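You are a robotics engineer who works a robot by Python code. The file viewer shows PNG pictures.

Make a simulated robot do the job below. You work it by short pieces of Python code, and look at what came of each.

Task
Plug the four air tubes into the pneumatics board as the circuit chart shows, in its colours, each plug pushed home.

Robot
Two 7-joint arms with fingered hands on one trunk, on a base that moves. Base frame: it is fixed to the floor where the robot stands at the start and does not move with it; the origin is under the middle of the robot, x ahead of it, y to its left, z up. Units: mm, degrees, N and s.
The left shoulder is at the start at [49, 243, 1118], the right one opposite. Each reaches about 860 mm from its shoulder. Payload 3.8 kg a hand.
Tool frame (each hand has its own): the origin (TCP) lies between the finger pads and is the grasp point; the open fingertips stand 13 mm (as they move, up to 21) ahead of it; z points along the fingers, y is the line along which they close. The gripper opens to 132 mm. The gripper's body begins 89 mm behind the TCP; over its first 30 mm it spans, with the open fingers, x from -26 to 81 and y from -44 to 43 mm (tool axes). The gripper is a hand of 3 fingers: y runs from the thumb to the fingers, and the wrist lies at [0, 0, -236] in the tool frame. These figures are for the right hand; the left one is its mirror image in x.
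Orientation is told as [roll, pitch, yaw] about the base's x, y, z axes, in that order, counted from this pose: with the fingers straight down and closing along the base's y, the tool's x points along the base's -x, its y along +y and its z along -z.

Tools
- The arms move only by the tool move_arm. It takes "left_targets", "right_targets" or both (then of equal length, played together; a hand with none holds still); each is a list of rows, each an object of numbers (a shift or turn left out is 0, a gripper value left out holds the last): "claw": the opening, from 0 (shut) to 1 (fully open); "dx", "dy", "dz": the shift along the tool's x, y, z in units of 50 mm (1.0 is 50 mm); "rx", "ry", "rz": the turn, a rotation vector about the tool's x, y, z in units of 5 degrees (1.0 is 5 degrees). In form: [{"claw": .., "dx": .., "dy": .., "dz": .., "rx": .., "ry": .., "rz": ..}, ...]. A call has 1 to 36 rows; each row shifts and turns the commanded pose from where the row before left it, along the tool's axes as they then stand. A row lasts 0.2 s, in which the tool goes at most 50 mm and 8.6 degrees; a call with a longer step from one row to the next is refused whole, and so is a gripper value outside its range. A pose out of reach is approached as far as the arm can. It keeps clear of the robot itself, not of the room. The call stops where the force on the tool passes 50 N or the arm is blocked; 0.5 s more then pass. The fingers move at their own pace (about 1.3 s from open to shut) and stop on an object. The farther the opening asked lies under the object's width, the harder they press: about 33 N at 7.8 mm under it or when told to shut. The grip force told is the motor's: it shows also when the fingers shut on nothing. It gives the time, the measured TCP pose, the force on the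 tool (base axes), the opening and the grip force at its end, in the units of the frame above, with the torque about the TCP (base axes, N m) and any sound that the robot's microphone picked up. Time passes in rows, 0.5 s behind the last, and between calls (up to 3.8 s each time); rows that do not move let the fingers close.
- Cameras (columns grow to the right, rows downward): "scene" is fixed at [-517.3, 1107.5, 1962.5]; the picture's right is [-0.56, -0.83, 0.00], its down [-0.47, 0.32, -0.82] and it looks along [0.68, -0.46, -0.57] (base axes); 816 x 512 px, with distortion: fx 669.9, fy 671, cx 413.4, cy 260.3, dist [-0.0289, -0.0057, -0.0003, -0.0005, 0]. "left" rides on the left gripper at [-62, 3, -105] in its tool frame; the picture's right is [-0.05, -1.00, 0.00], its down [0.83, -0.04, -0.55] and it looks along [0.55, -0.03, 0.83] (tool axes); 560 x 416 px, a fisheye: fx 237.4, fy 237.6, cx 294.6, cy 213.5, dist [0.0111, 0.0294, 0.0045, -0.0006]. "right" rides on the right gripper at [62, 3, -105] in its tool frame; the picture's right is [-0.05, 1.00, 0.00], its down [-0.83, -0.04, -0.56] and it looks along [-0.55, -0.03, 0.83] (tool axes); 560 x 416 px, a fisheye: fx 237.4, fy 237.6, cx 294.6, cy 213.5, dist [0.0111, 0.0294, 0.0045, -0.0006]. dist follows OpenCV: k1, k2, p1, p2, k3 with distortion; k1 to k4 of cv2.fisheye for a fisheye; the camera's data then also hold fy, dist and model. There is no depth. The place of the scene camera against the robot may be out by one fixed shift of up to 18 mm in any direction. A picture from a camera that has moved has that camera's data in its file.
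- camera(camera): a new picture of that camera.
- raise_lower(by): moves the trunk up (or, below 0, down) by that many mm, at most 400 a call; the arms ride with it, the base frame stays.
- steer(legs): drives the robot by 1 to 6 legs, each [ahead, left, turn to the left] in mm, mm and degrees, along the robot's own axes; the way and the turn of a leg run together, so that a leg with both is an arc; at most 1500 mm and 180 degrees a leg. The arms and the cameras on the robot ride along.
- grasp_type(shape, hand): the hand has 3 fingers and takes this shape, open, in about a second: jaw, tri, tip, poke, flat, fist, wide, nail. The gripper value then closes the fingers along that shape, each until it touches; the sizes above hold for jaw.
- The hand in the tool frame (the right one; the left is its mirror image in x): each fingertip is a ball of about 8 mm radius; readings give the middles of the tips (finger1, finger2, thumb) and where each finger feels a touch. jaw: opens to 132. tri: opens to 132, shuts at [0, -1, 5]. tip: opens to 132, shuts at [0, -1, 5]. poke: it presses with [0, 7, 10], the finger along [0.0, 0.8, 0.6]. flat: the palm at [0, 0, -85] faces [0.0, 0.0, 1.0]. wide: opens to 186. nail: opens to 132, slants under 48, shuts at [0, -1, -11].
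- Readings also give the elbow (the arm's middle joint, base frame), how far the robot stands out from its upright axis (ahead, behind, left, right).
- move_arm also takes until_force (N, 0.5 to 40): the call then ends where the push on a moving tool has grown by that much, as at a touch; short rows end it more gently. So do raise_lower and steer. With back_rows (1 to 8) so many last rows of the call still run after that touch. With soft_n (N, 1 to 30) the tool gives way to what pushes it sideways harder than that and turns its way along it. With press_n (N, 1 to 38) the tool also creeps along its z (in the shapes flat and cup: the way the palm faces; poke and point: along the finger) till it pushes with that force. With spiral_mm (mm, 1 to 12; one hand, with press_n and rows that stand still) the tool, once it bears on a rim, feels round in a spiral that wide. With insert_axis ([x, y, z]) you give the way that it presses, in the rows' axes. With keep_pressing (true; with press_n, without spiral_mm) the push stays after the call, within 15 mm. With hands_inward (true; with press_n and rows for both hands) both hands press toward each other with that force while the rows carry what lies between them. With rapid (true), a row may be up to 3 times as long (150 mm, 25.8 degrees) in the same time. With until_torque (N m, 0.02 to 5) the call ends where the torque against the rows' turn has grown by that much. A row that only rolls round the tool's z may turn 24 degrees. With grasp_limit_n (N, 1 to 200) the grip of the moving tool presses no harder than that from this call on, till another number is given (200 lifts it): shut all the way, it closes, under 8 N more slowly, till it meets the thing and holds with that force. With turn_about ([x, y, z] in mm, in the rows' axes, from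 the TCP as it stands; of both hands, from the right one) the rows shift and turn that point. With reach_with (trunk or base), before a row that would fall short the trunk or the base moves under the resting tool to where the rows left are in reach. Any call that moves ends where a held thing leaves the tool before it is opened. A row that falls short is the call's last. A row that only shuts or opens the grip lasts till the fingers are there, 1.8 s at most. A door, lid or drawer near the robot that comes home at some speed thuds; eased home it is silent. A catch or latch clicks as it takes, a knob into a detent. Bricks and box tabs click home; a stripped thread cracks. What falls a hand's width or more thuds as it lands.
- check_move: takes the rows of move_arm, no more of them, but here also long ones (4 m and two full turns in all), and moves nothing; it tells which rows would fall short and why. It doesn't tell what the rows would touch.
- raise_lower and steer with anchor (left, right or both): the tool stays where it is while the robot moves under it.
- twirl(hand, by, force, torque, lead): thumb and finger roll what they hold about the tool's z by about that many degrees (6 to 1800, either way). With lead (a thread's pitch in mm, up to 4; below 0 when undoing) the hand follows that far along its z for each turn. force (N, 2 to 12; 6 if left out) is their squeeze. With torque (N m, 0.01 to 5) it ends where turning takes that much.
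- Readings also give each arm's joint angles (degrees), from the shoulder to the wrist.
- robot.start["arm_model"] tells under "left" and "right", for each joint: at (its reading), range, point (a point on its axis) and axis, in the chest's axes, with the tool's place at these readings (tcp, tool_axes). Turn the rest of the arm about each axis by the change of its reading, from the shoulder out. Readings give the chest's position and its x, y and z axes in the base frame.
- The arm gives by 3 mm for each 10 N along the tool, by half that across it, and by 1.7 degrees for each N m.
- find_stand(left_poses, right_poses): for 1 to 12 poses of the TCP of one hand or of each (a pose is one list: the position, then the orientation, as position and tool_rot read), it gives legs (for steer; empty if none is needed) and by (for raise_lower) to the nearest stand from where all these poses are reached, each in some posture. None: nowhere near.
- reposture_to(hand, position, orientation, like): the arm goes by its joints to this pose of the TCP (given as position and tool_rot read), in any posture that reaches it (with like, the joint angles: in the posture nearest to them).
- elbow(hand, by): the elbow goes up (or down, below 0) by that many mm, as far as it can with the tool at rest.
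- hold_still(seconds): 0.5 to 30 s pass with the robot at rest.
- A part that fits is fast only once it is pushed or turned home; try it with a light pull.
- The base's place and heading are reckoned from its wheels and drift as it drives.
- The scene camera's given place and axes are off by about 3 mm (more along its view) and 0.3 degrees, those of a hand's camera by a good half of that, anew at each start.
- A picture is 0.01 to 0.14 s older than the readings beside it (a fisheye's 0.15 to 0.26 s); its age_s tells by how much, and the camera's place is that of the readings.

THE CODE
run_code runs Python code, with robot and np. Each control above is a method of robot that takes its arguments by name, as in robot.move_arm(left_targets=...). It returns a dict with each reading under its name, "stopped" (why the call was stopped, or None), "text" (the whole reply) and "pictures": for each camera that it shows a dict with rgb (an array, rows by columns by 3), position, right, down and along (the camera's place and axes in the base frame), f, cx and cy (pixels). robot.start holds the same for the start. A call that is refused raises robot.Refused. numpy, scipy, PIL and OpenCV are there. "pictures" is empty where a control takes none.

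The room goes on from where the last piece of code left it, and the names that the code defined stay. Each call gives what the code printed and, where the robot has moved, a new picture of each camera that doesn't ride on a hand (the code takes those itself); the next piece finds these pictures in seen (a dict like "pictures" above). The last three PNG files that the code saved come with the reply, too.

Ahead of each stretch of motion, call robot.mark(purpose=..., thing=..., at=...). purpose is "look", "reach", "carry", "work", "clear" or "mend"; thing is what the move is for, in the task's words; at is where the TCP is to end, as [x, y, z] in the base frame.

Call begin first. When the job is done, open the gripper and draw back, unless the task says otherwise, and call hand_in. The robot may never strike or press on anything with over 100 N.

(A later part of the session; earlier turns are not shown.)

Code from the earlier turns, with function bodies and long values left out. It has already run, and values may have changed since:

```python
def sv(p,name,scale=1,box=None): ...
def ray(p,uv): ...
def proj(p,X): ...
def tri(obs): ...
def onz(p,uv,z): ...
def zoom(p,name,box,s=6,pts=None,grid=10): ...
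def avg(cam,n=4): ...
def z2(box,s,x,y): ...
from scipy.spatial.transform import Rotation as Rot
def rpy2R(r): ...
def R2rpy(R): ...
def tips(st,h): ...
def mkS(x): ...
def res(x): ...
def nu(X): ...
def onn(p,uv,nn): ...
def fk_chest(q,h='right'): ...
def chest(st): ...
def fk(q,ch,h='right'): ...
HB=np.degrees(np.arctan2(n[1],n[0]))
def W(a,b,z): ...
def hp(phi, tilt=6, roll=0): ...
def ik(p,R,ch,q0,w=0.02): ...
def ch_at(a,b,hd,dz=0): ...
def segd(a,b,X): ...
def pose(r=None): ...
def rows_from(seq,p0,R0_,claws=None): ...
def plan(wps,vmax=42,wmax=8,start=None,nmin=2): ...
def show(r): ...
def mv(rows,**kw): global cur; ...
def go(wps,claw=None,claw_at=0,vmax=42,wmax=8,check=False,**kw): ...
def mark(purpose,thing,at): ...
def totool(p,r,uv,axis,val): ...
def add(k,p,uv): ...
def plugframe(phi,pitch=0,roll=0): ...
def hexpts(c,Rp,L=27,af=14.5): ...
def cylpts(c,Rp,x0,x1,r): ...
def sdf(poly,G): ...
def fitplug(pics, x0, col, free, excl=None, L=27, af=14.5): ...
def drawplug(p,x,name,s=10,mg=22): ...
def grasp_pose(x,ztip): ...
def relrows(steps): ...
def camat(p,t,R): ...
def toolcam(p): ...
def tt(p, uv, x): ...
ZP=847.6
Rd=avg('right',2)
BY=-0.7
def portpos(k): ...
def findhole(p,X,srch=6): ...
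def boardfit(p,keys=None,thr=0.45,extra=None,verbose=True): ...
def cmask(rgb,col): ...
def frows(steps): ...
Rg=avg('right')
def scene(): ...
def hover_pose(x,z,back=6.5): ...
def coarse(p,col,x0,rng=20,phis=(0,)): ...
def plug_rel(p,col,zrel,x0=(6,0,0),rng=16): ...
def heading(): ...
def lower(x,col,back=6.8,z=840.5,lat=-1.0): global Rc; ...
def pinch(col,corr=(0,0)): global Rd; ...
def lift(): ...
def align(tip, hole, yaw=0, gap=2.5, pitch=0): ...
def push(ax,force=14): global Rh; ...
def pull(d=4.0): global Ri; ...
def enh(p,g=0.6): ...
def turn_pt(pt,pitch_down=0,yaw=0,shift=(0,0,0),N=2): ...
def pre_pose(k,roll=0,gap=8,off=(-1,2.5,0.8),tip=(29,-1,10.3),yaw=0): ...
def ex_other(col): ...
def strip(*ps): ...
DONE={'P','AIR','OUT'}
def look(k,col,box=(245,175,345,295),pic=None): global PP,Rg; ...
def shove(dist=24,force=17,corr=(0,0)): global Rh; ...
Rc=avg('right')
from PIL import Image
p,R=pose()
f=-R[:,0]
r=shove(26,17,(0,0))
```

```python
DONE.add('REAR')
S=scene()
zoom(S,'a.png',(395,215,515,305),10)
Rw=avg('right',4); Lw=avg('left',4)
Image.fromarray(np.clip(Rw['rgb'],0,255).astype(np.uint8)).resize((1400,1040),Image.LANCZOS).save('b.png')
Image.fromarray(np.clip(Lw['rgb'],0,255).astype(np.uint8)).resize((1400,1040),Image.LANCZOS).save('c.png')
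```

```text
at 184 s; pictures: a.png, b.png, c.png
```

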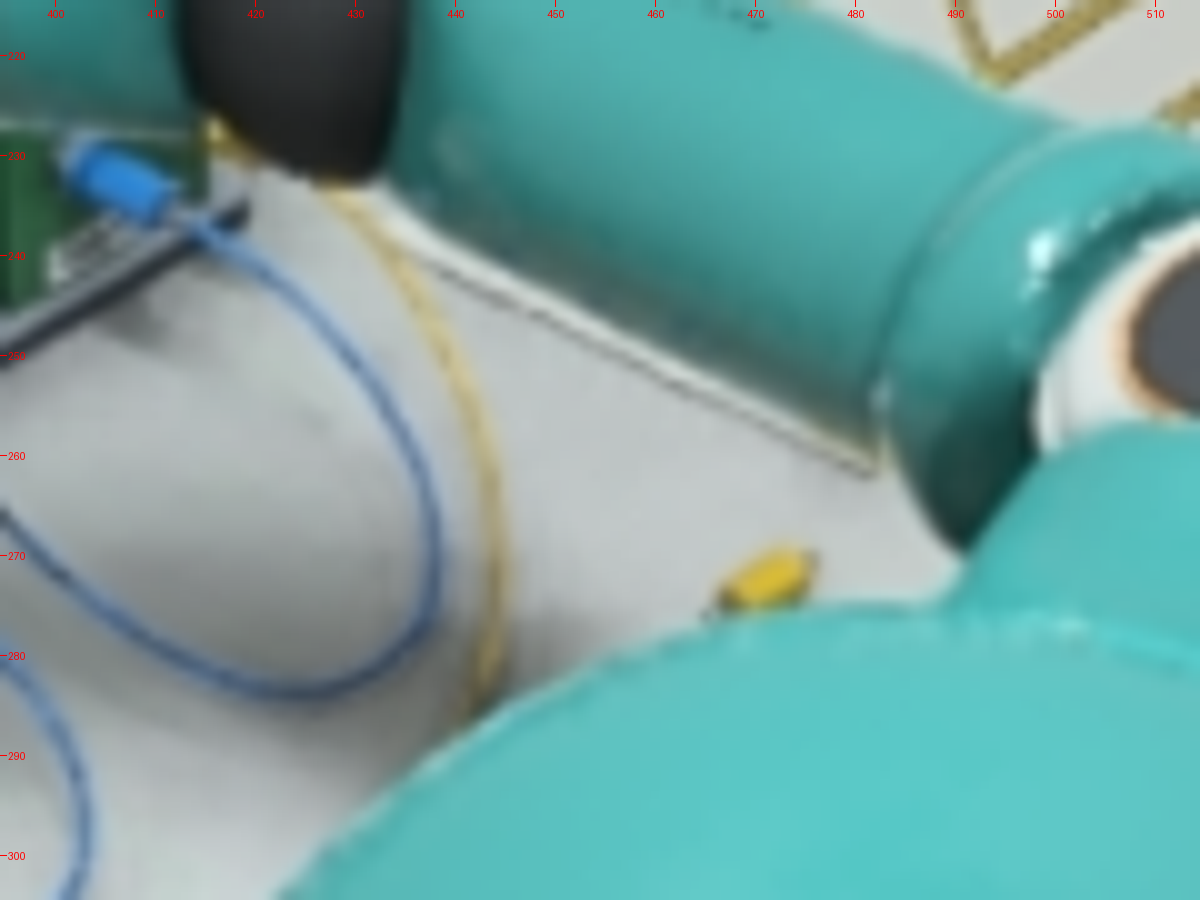

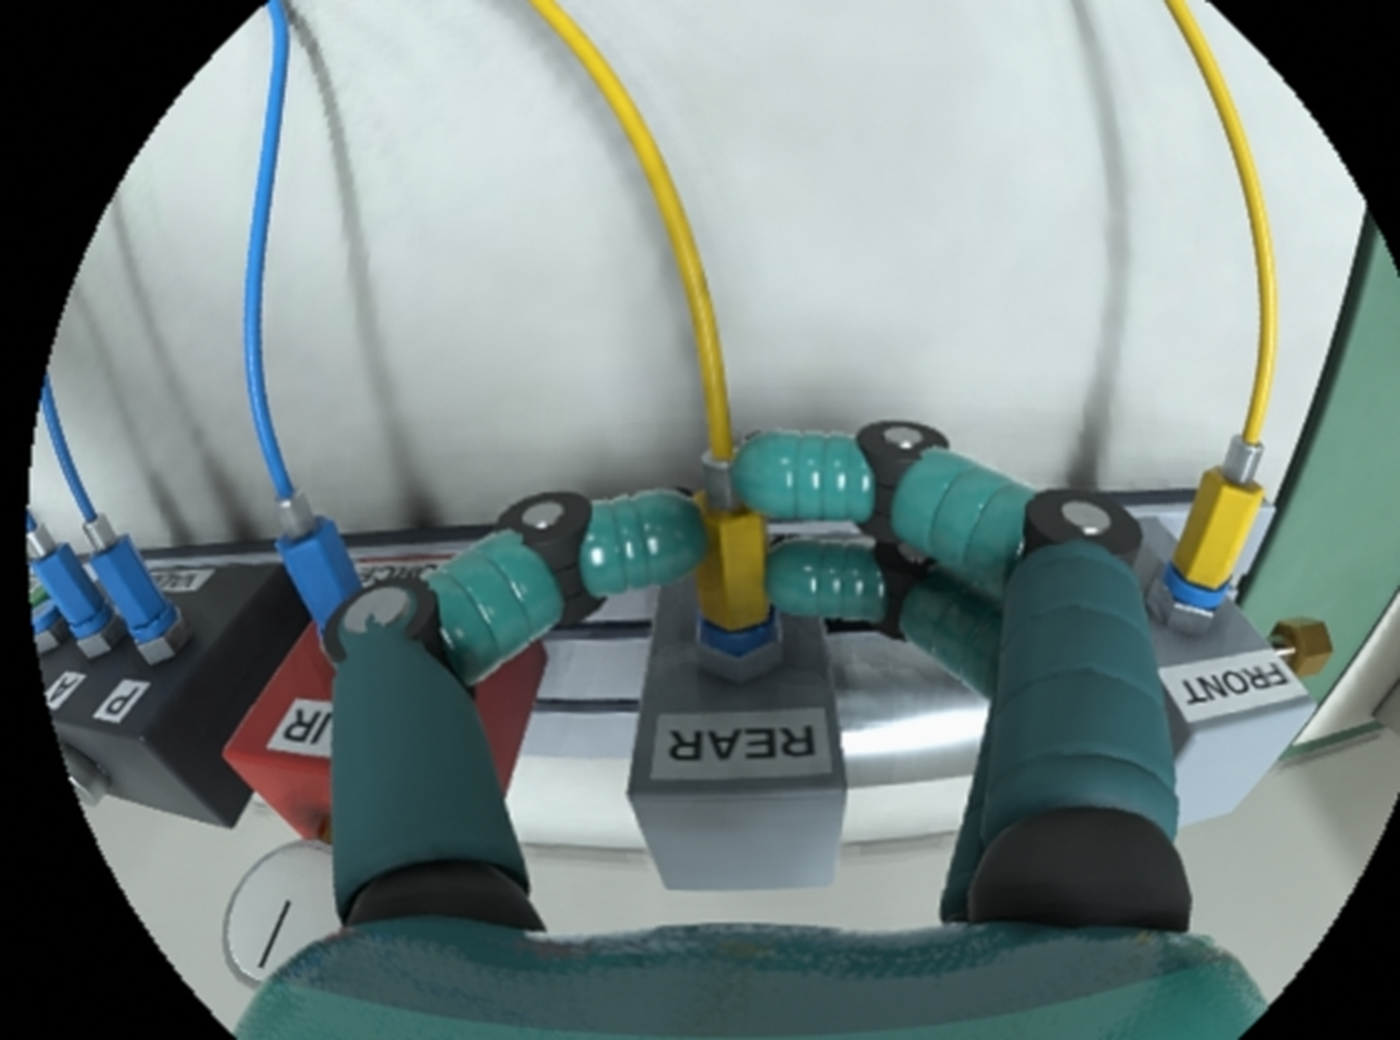

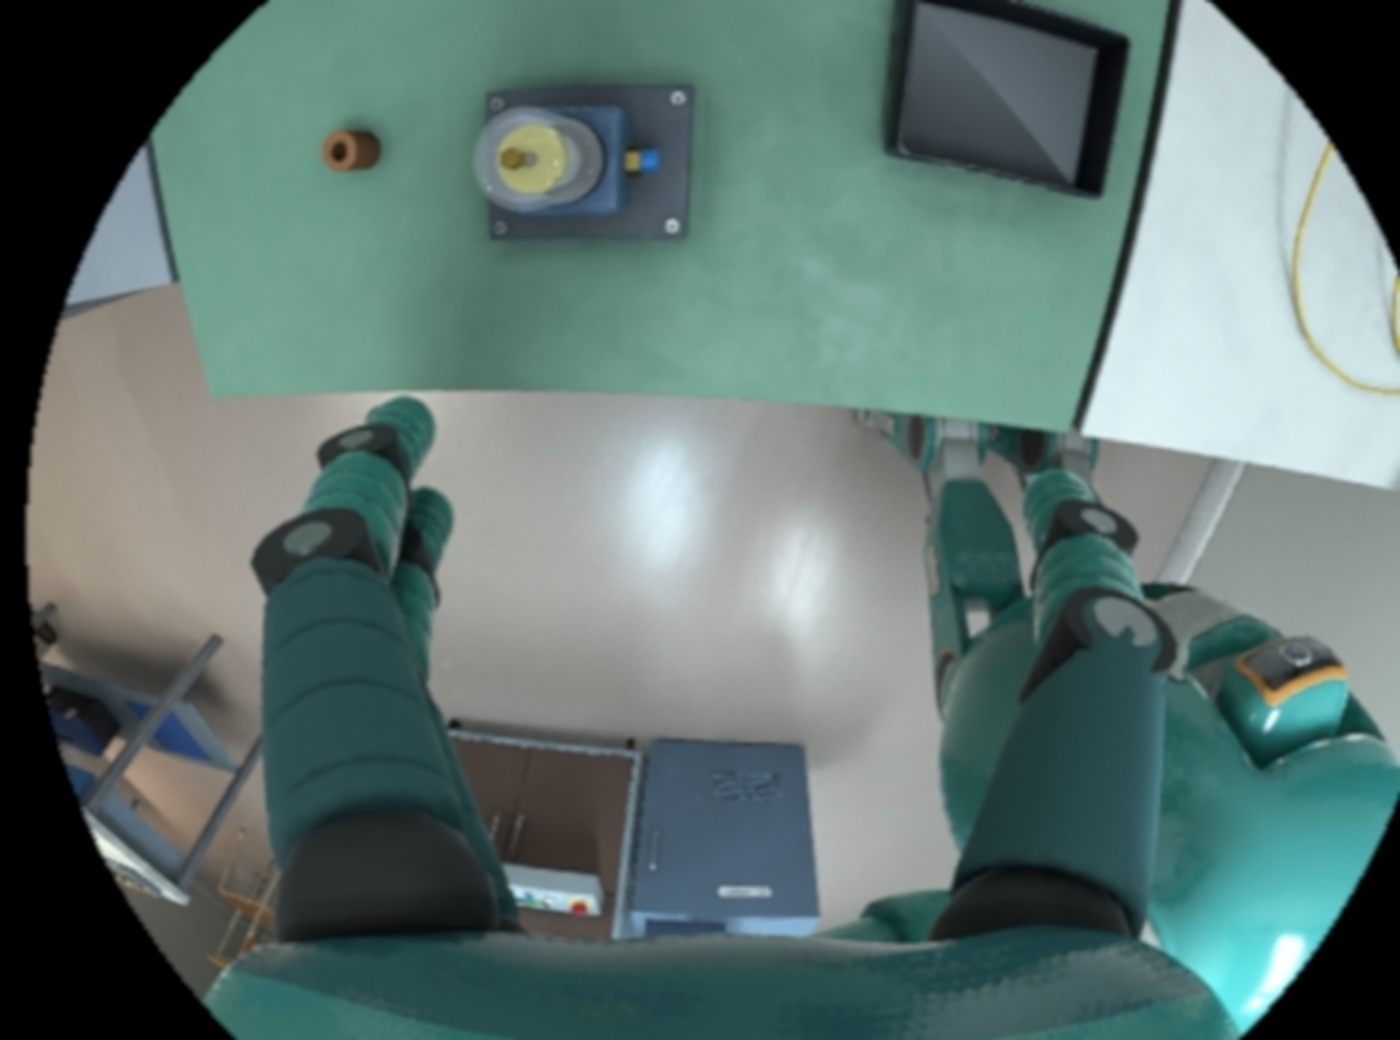

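```python
c=nu(onz(S,(471.2,272.8),ZP)); print(c)
for ph in (-70,-90,-105):
    xs,e=fitplug([S],(c[0],c[1],ZP,ph),'yellow',[0,1,3],L=24.3,af=14.5); print(xs[:4].round(1),e)
print('nipple',nu(onz(S,(476,270),ZP)),'tail',nu(onz(S,(465,276.2),ZP)))
print('y2', [nu(onz(S,q,850)).round(0) for q in ((443,283),(444,270),(414,314),(400,319),(380,319))])
print('y1', [nu(onz(S,q,845)).round(0) for q in ((406,328),(380,342),(350,348))])
xs,e=fitplug([S],(c[0],c[1],ZP,-90),'yellow',[0,1,3],L=24.3,af=14.5)
p,R=pose()
hv=hover_pose(xs,866,7.5); print(nu(hv[0]))
wps=[(p+W(-7,0,0)-R[:,2]*22,R),(W(790,270,935),hp(-15,0,0)),(W(700,80,930),hp(-60,0,0)),(hv[0]+W(6,14,25),hp(xs[3]+4,0,0)),hv]
go(wps,check=True)
```

```text
[650.6 -50.2 847.6]
[648.9 -45.3 847.6 -80.7] 0.14398339821643072
[650.9 -45.7 847.6 -96.8] 0.17326689390286865
[ 652.   -46.   847.6 -106.2] 0.1832471034190273
nipple [648.8 -69.7 847.6] tail [653.4 -26.1 847.6]
y2 [array([677.,  41., 850.]), array([713.,  -7., 850.]), array([647., 192., 850.]), array([660., 231., 850.]), array([698., 265., 850.])]
y1 [array([629., 242., 845.]), array([641., 323., 845.]), array([680., 387., 845.])]
[652.7 -38.4 866. ]
15 every row is in reach
right fingertips at the last pose, as now bent (base frame): [[647.0, 130.0, 876.0], [654.0, 106.0, 877.0], [627.0, 115.0, 878.0]]
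at 184 s; pictures: scene
```

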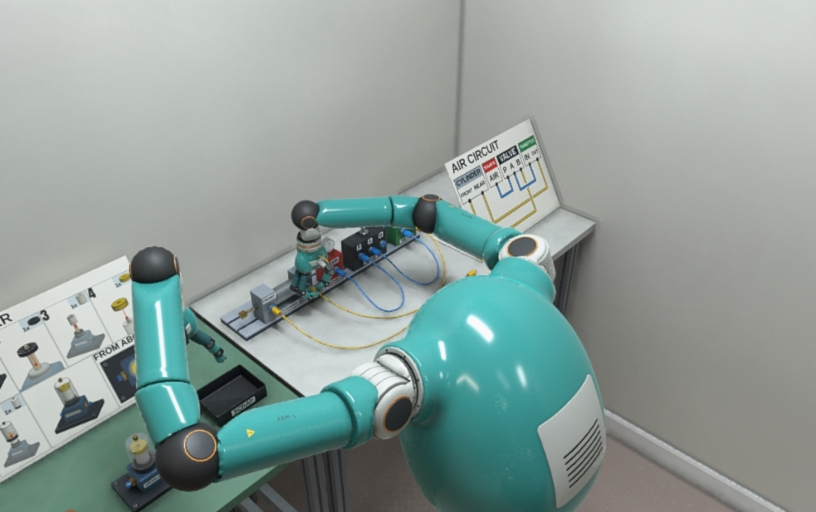

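```python
xs=np.array([650.6,-48.0,ZP,-92])
p,R=pose()
hv=hover_pose(xs,866,7.5)
mark('clear','yellow tube plug in REAR',p+W(-7,0,0)-R[:,2]*22)
mv([dict(claw=0.2)],grasp_limit_n=200)
mark('reach','free plug of the FRONT yellow tube',hv[0]+W(0,0,-25))
p,R=pose()
wps=[(p+W(-7,0,0)-R[:,2]*22,R),(W(790,275,935),hp(-15,0,0)),(W(695,80,930),hp(-62,0,0)),(hv[0]+W(4,14,25),hp(xs[3]+4,0,0)),hv]
r=go(wps)
Ra=avg('right'); x=plug_rel(Ra,'yellow',ZP-pose()[0][2])
drawplug(toolcam(Ra),x,'a.png')
Image.fromarray(np.clip(Ra['rgb'],0,255).astype(np.uint8)).resize((1400,1040),Image.LANCZOS).save('b.png')
```

```text
t 185.2 stopped None | nuz [855.5 341.6 893.1] rpy [-0.3 -0.1 -1.7] F [ 0.6  0.8 -0.2] M [ 0.    0.01 -0.01] open 25.5 grip 0.0
  tips [[11.9, 21.8, -11.1], [-11.6, 21.7, -11.5], [0.4, -22.6, -12.3]] q [100.3, 36.1, -62.9, 74.1, 82.2, -96.4, -30.2] elbow [ 673.7  108.4 1099.3]
  >> right_mean force: [1.15, 0.72, 0.89]
  >> right joints allow a turn about the tool's z of: [210.0, -140.0]
t 188.7 stopped None | nuz [648.7 -37.8 863.8] rpy [ -0.1   0.  -92.3] F [ 0.1 -0.  -0.3] M [ 0.   -0.03  0.01] open 25.8 grip 0.0
  tips [[11.8, 21.7, -11.4], [-11.6, 21.7, -11.5], [0.4, -22.6, -12.3]] q [57.6, 111.9, -53.0, 120.5, 99.9, -66.1, 31.1] elbow [ 397.4 -144.5 1219.1]
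  >> right joints allow a turn about the tool's z of: [140.0, -200.0]
plug rel [  7.2   0.4 -16.2  -0.9] 0.101
at 189 s; pictures: scene, a.png, b.png
```

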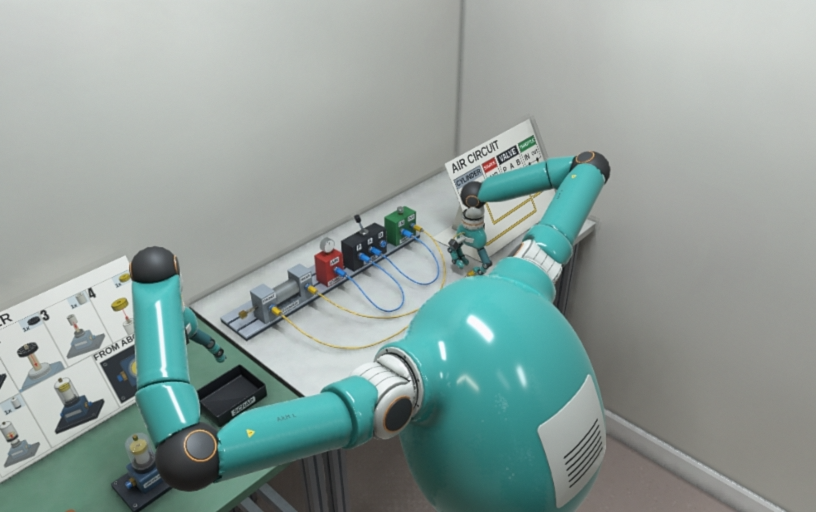

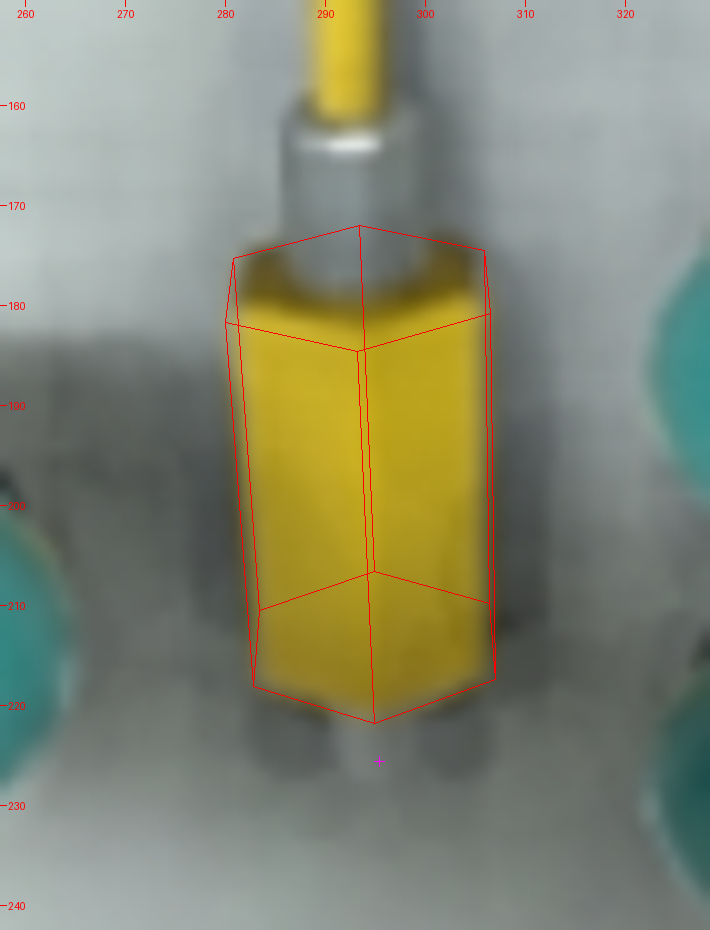

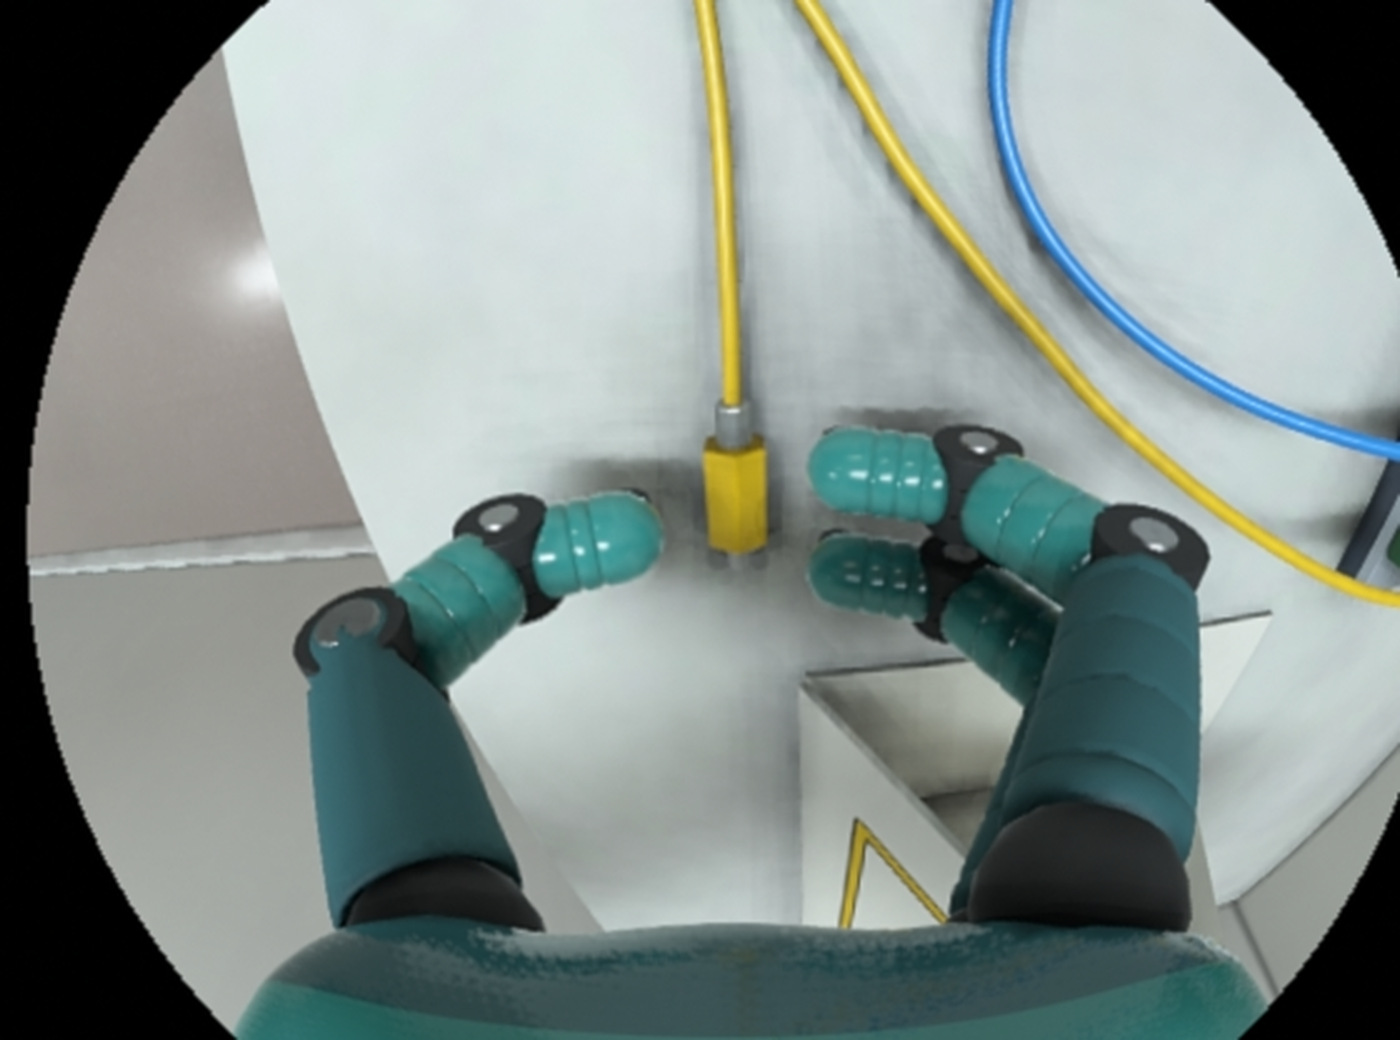

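```python
x=lower(x,'yellow',back=7.0)
drawplug(toolcam(Rc),x,'b.png')
```

```text
t 189.9 stopped None | nuz [651.8 -40.  840.9] rpy [ -0.1   0.1 -93. ] F [0.6 0.4 0.1] M [ 0.01  0.02 -0.02] open 25.8 grip 0.2
  tips [[11.8, 21.7, -11.4], [-11.6, 21.7, -11.5], [0.4, -22.6, -12.3]] q [55.8, 109.2, -54.1, 119.2, 96.8, -64.3, 32.8] elbow [ 403.7 -148.9 1203.5]
  >> right joints allow a turn about the tool's z of: [140.0, -200.0]
plug rel [ 4.8 -2.8  6.7  0.1] 0.116
at 190 s; pictures: scene, a.png, b.png
```

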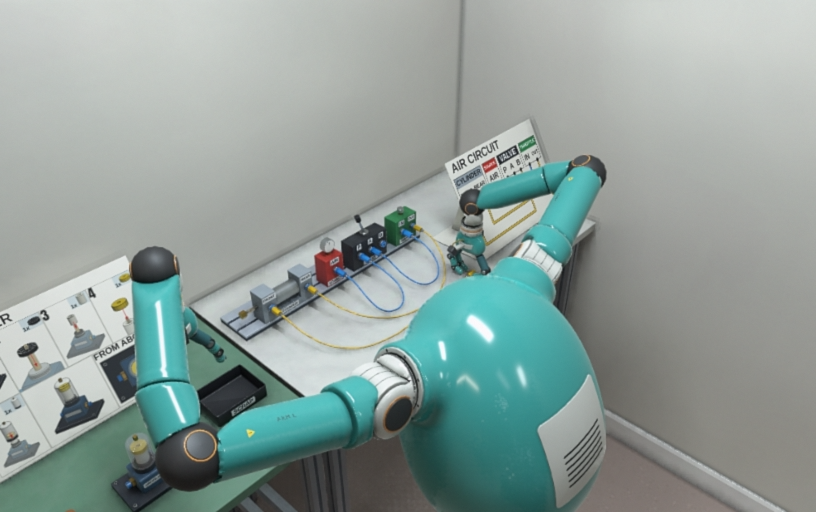

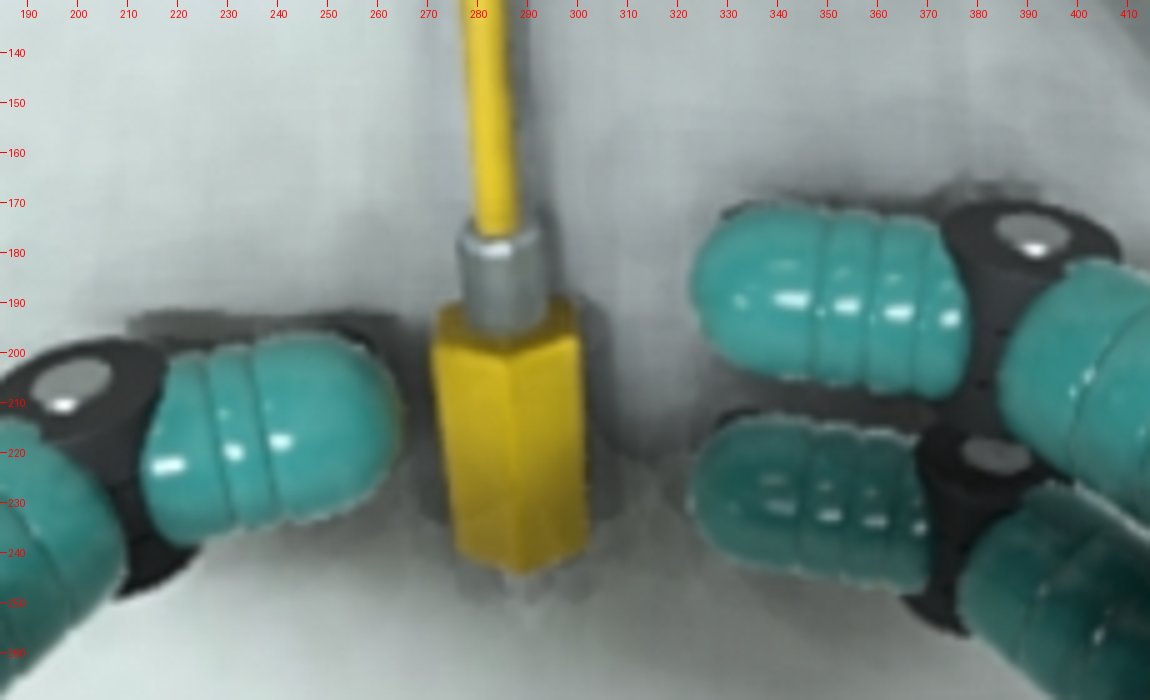

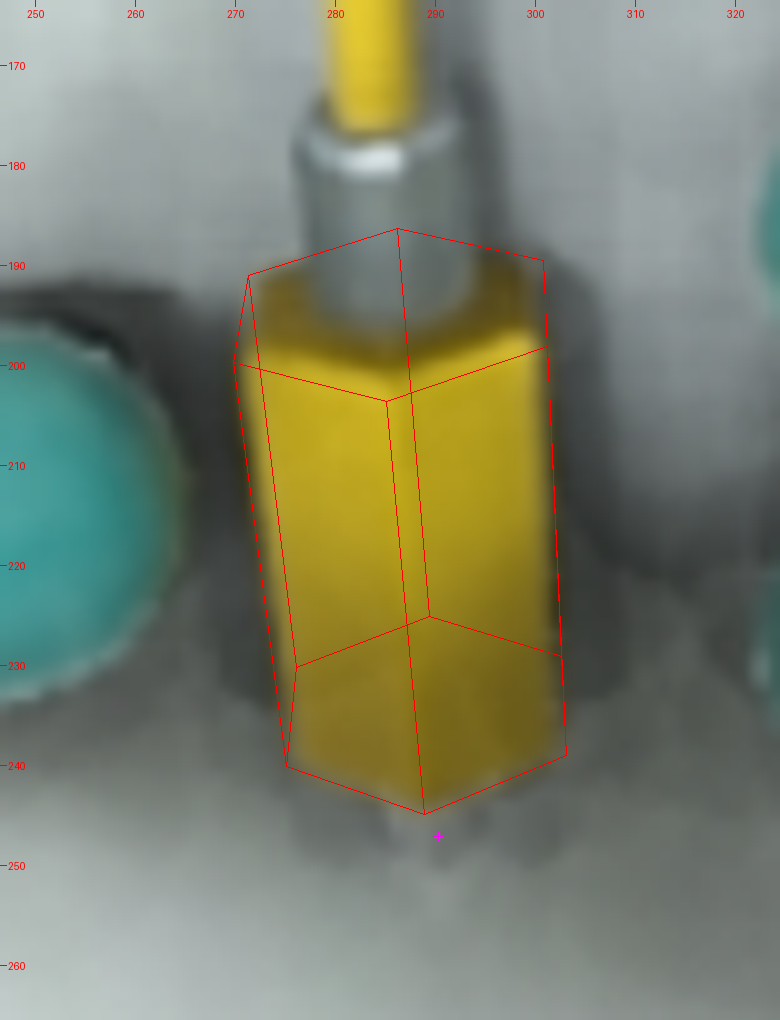

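```python
r=pinch('yellow',(-3.6,-2.0))
strip(Rd)
```

```text
t 192.7 stopped None | nuz [650.2 -35.3 836.5] rpy [ -0.1   0.  -93. ] F [0. 0. 3.] M [-0.01 -0.03 -0.01] open 10.9 grip 5.1
  tips [[12.6, 10.5, -11.0], [-11.9, 13.4, -11.7], [-0.1, -16.3, -13.5]] q [55.5, 108.8, -54.3, 119.9, 95.9, -63.9, 33.8] elbow [ 404.8 -149.  1200.1]
  >> right_mean force: [0.22, 0.07, 2.0]
  >> right_touch: [[12.1, 6.4, -7.5], [-10.8, 7.4, -8.8], [0.2, -10.1, -9.0]]
  >> right joints allow a turn about the tool's z of: [130.0, -200.0]
at 193 s; pictures: scene, a.png, c.png
```

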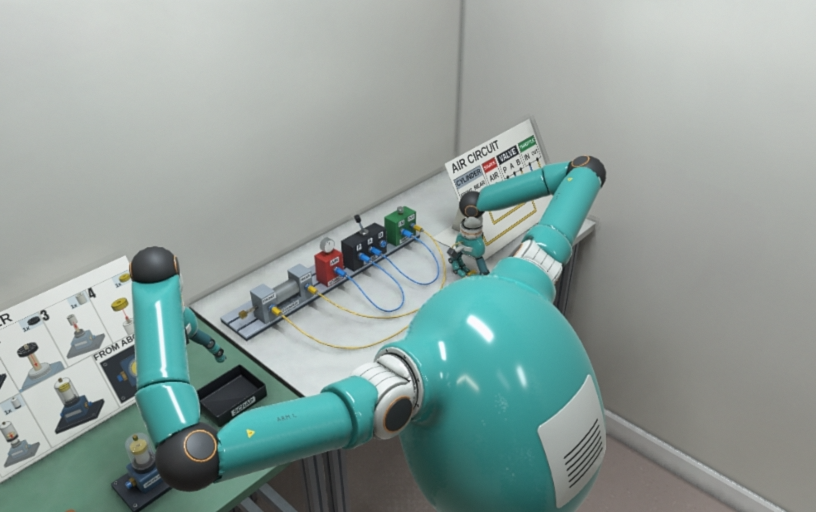

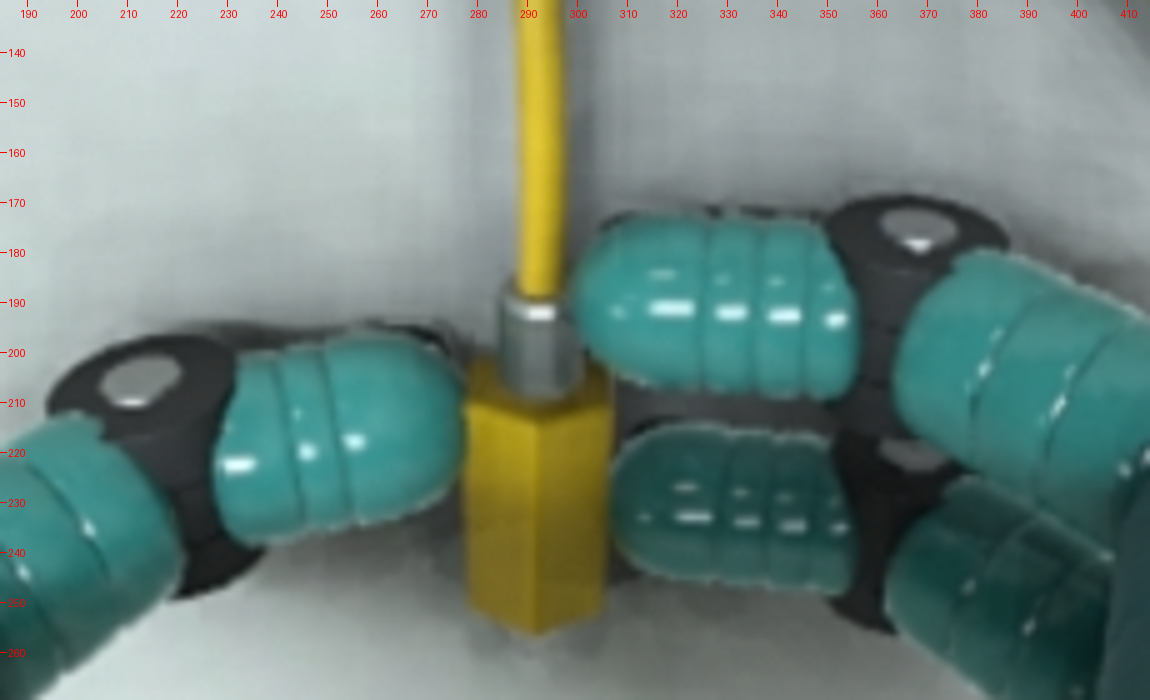

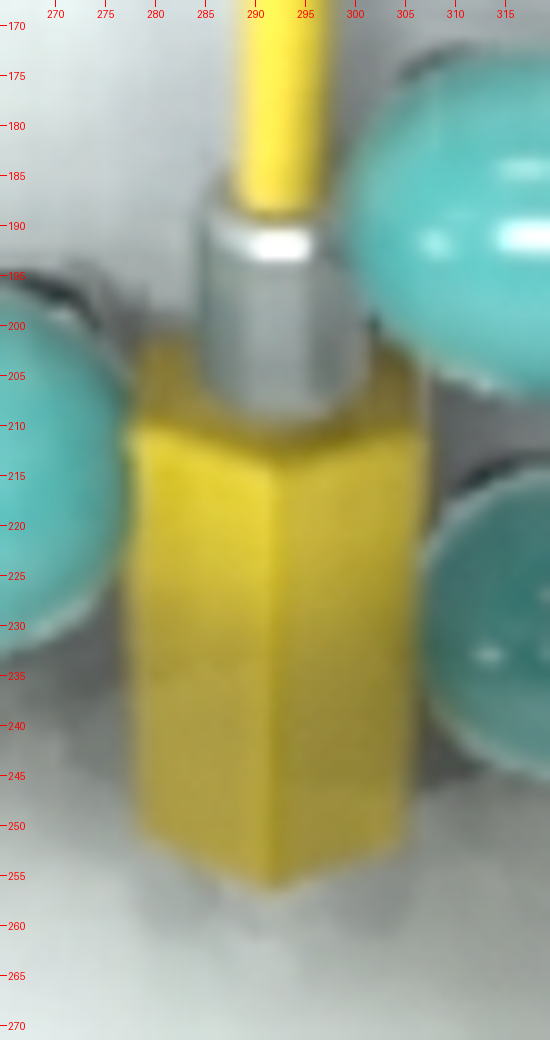

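```python
T=toolcam(Rd)
def onf(uv,f):
    d=ray(T,uv); o=T['position']; s=(f-nu(o)[0])/nu(d)[0]; return nu(o+d*s)
im=Image.fromarray(np.clip(Rd['rgb'],0,255).astype(np.uint8)).resize((1680,1248),Image.LANCZOS); im.save('b.png')
for nm,uv,f in (('thumb dist',(212,206),-9),('thumb mid',(150,243),-10),('f dist',(368,175),-21),('f mid',(435,207),-22)):
    print(nm,onf(uv,f).round(1))
for k in ('A','B','IN'): print(k,nu(portpos(k)).round(1))
```

```text
thumb dist [-11.3 -34.5  20.5]
thumb mid [ -8.  -57.5  41.2]
f dist [-20.4  33.   16.1]
f mid [-24.4  46.5  48.6]
A [876.5 106.4 901. ]
B [876.   64.4 901. ]
IN [874.9 -19.6 901. ]
at 193 s; pictures: b.png
```

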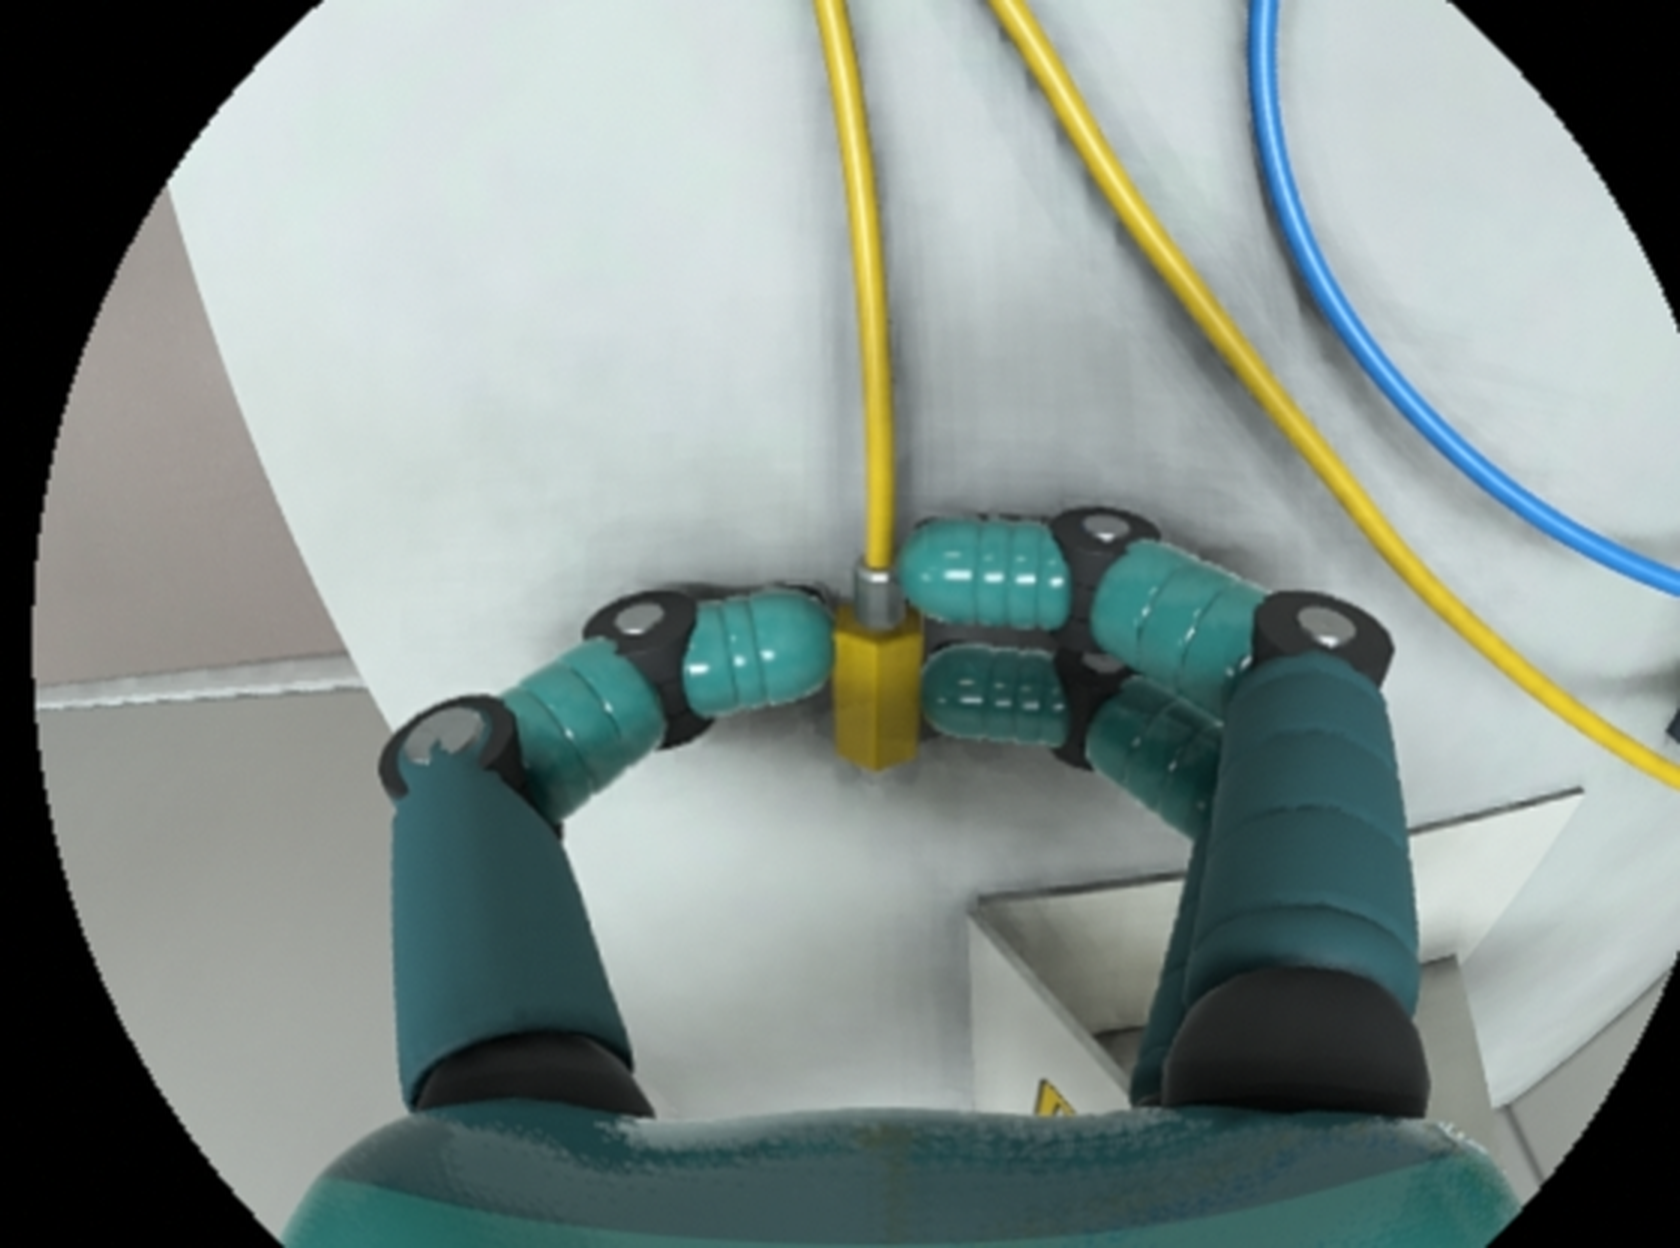

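```python
pp=pre_pose('B',22,10,off=(-2,2.0,1.0),tip=(30.5,-2,10.2),yaw=1.5)
print(nu(pp[0]))
wps=[(W(662,-22,900),hp(-82,0,2)),(W(735,40,932),hp(-36,0,13)),(pp[0]+W(-28,0,14),hp(-2,0,22)),pp]
go(wps,check=True)
mark('carry','yellow tube plug to B',pp[0])
lift()
r=go(wps,grasp_limit_n=20)
rel=look('B','yellow')
strip(Rd,Rg)
Image.fromarray(np.clip(Rg['rgb'],0,255).astype(np.uint8)).resize((1400,1040),Image.LANCZOS).save('b.png')
```

```text
[833.4  71.8 893.3]
14 every row is in reach
right fingertips at the last pose, as now bent (base frame): [[780.0, 270.0, 906.0], [802.0, 278.0, 907.0], [798.0, 248.0, 898.0]]
t 193.7 stopped None | nuz [650.1 -36.7 855.8] rpy [ -0.1   0.1 -93. ] F [0.4 1.1 0.2] M [ 0.04 -0.01 -0.02] open 10.2 grip 5.0
  tips [[12.6, 10.5, -11.0], [-11.9, 13.4, -11.7], [0.1, -16.1, -12.1]] q [56.6, 110.6, -52.8, 120.3, 98.4, -65.7, 32.9] elbow [ 400.4 -148.  1210. ]
  >> right_touch: [[12.2, 4.5, -11.1], [-11.4, 6.7, -11.3], [-0.3, -9.6, -10.2]]
  >> right joints allow a turn about the tool's z of: [130.0, -200.0]
t 197.0 stopped None | nuz [832.   73.2 893.2] rpy [22.4 -0.   0.7] F [ 0.6  0.1 -0.1] M [-0.   -0.05  0.04] open 7.6 grip 20.0
  tips [[11.8, 9.2, -12.1], [-11.5, 11.3, -10.8], [-0.1, -14.5, -12.3]] q [75.0, 75.2, -45.4, 80.6, 105.7, -85.7, -69.1] elbow [ 549.3 -101.3 1092.8]
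  >> right_touch: [[12.1, 3.9, -9.8], [-10.8, 5.6, -11.6], [0.4, -8.0, -9.6]]
  >> right joints allow a turn about the tool's z of: [240.0, -100.0]
holes {'B': [292.4, 271.5]} 
 shift [-0.93  3.2   0.04  0.02  0.01  0.03] res px [-0.  0.]
B rel [42.9 -2.6  9.5]
at 197 s; pictures: scene, a.png, c.png, b.png
```

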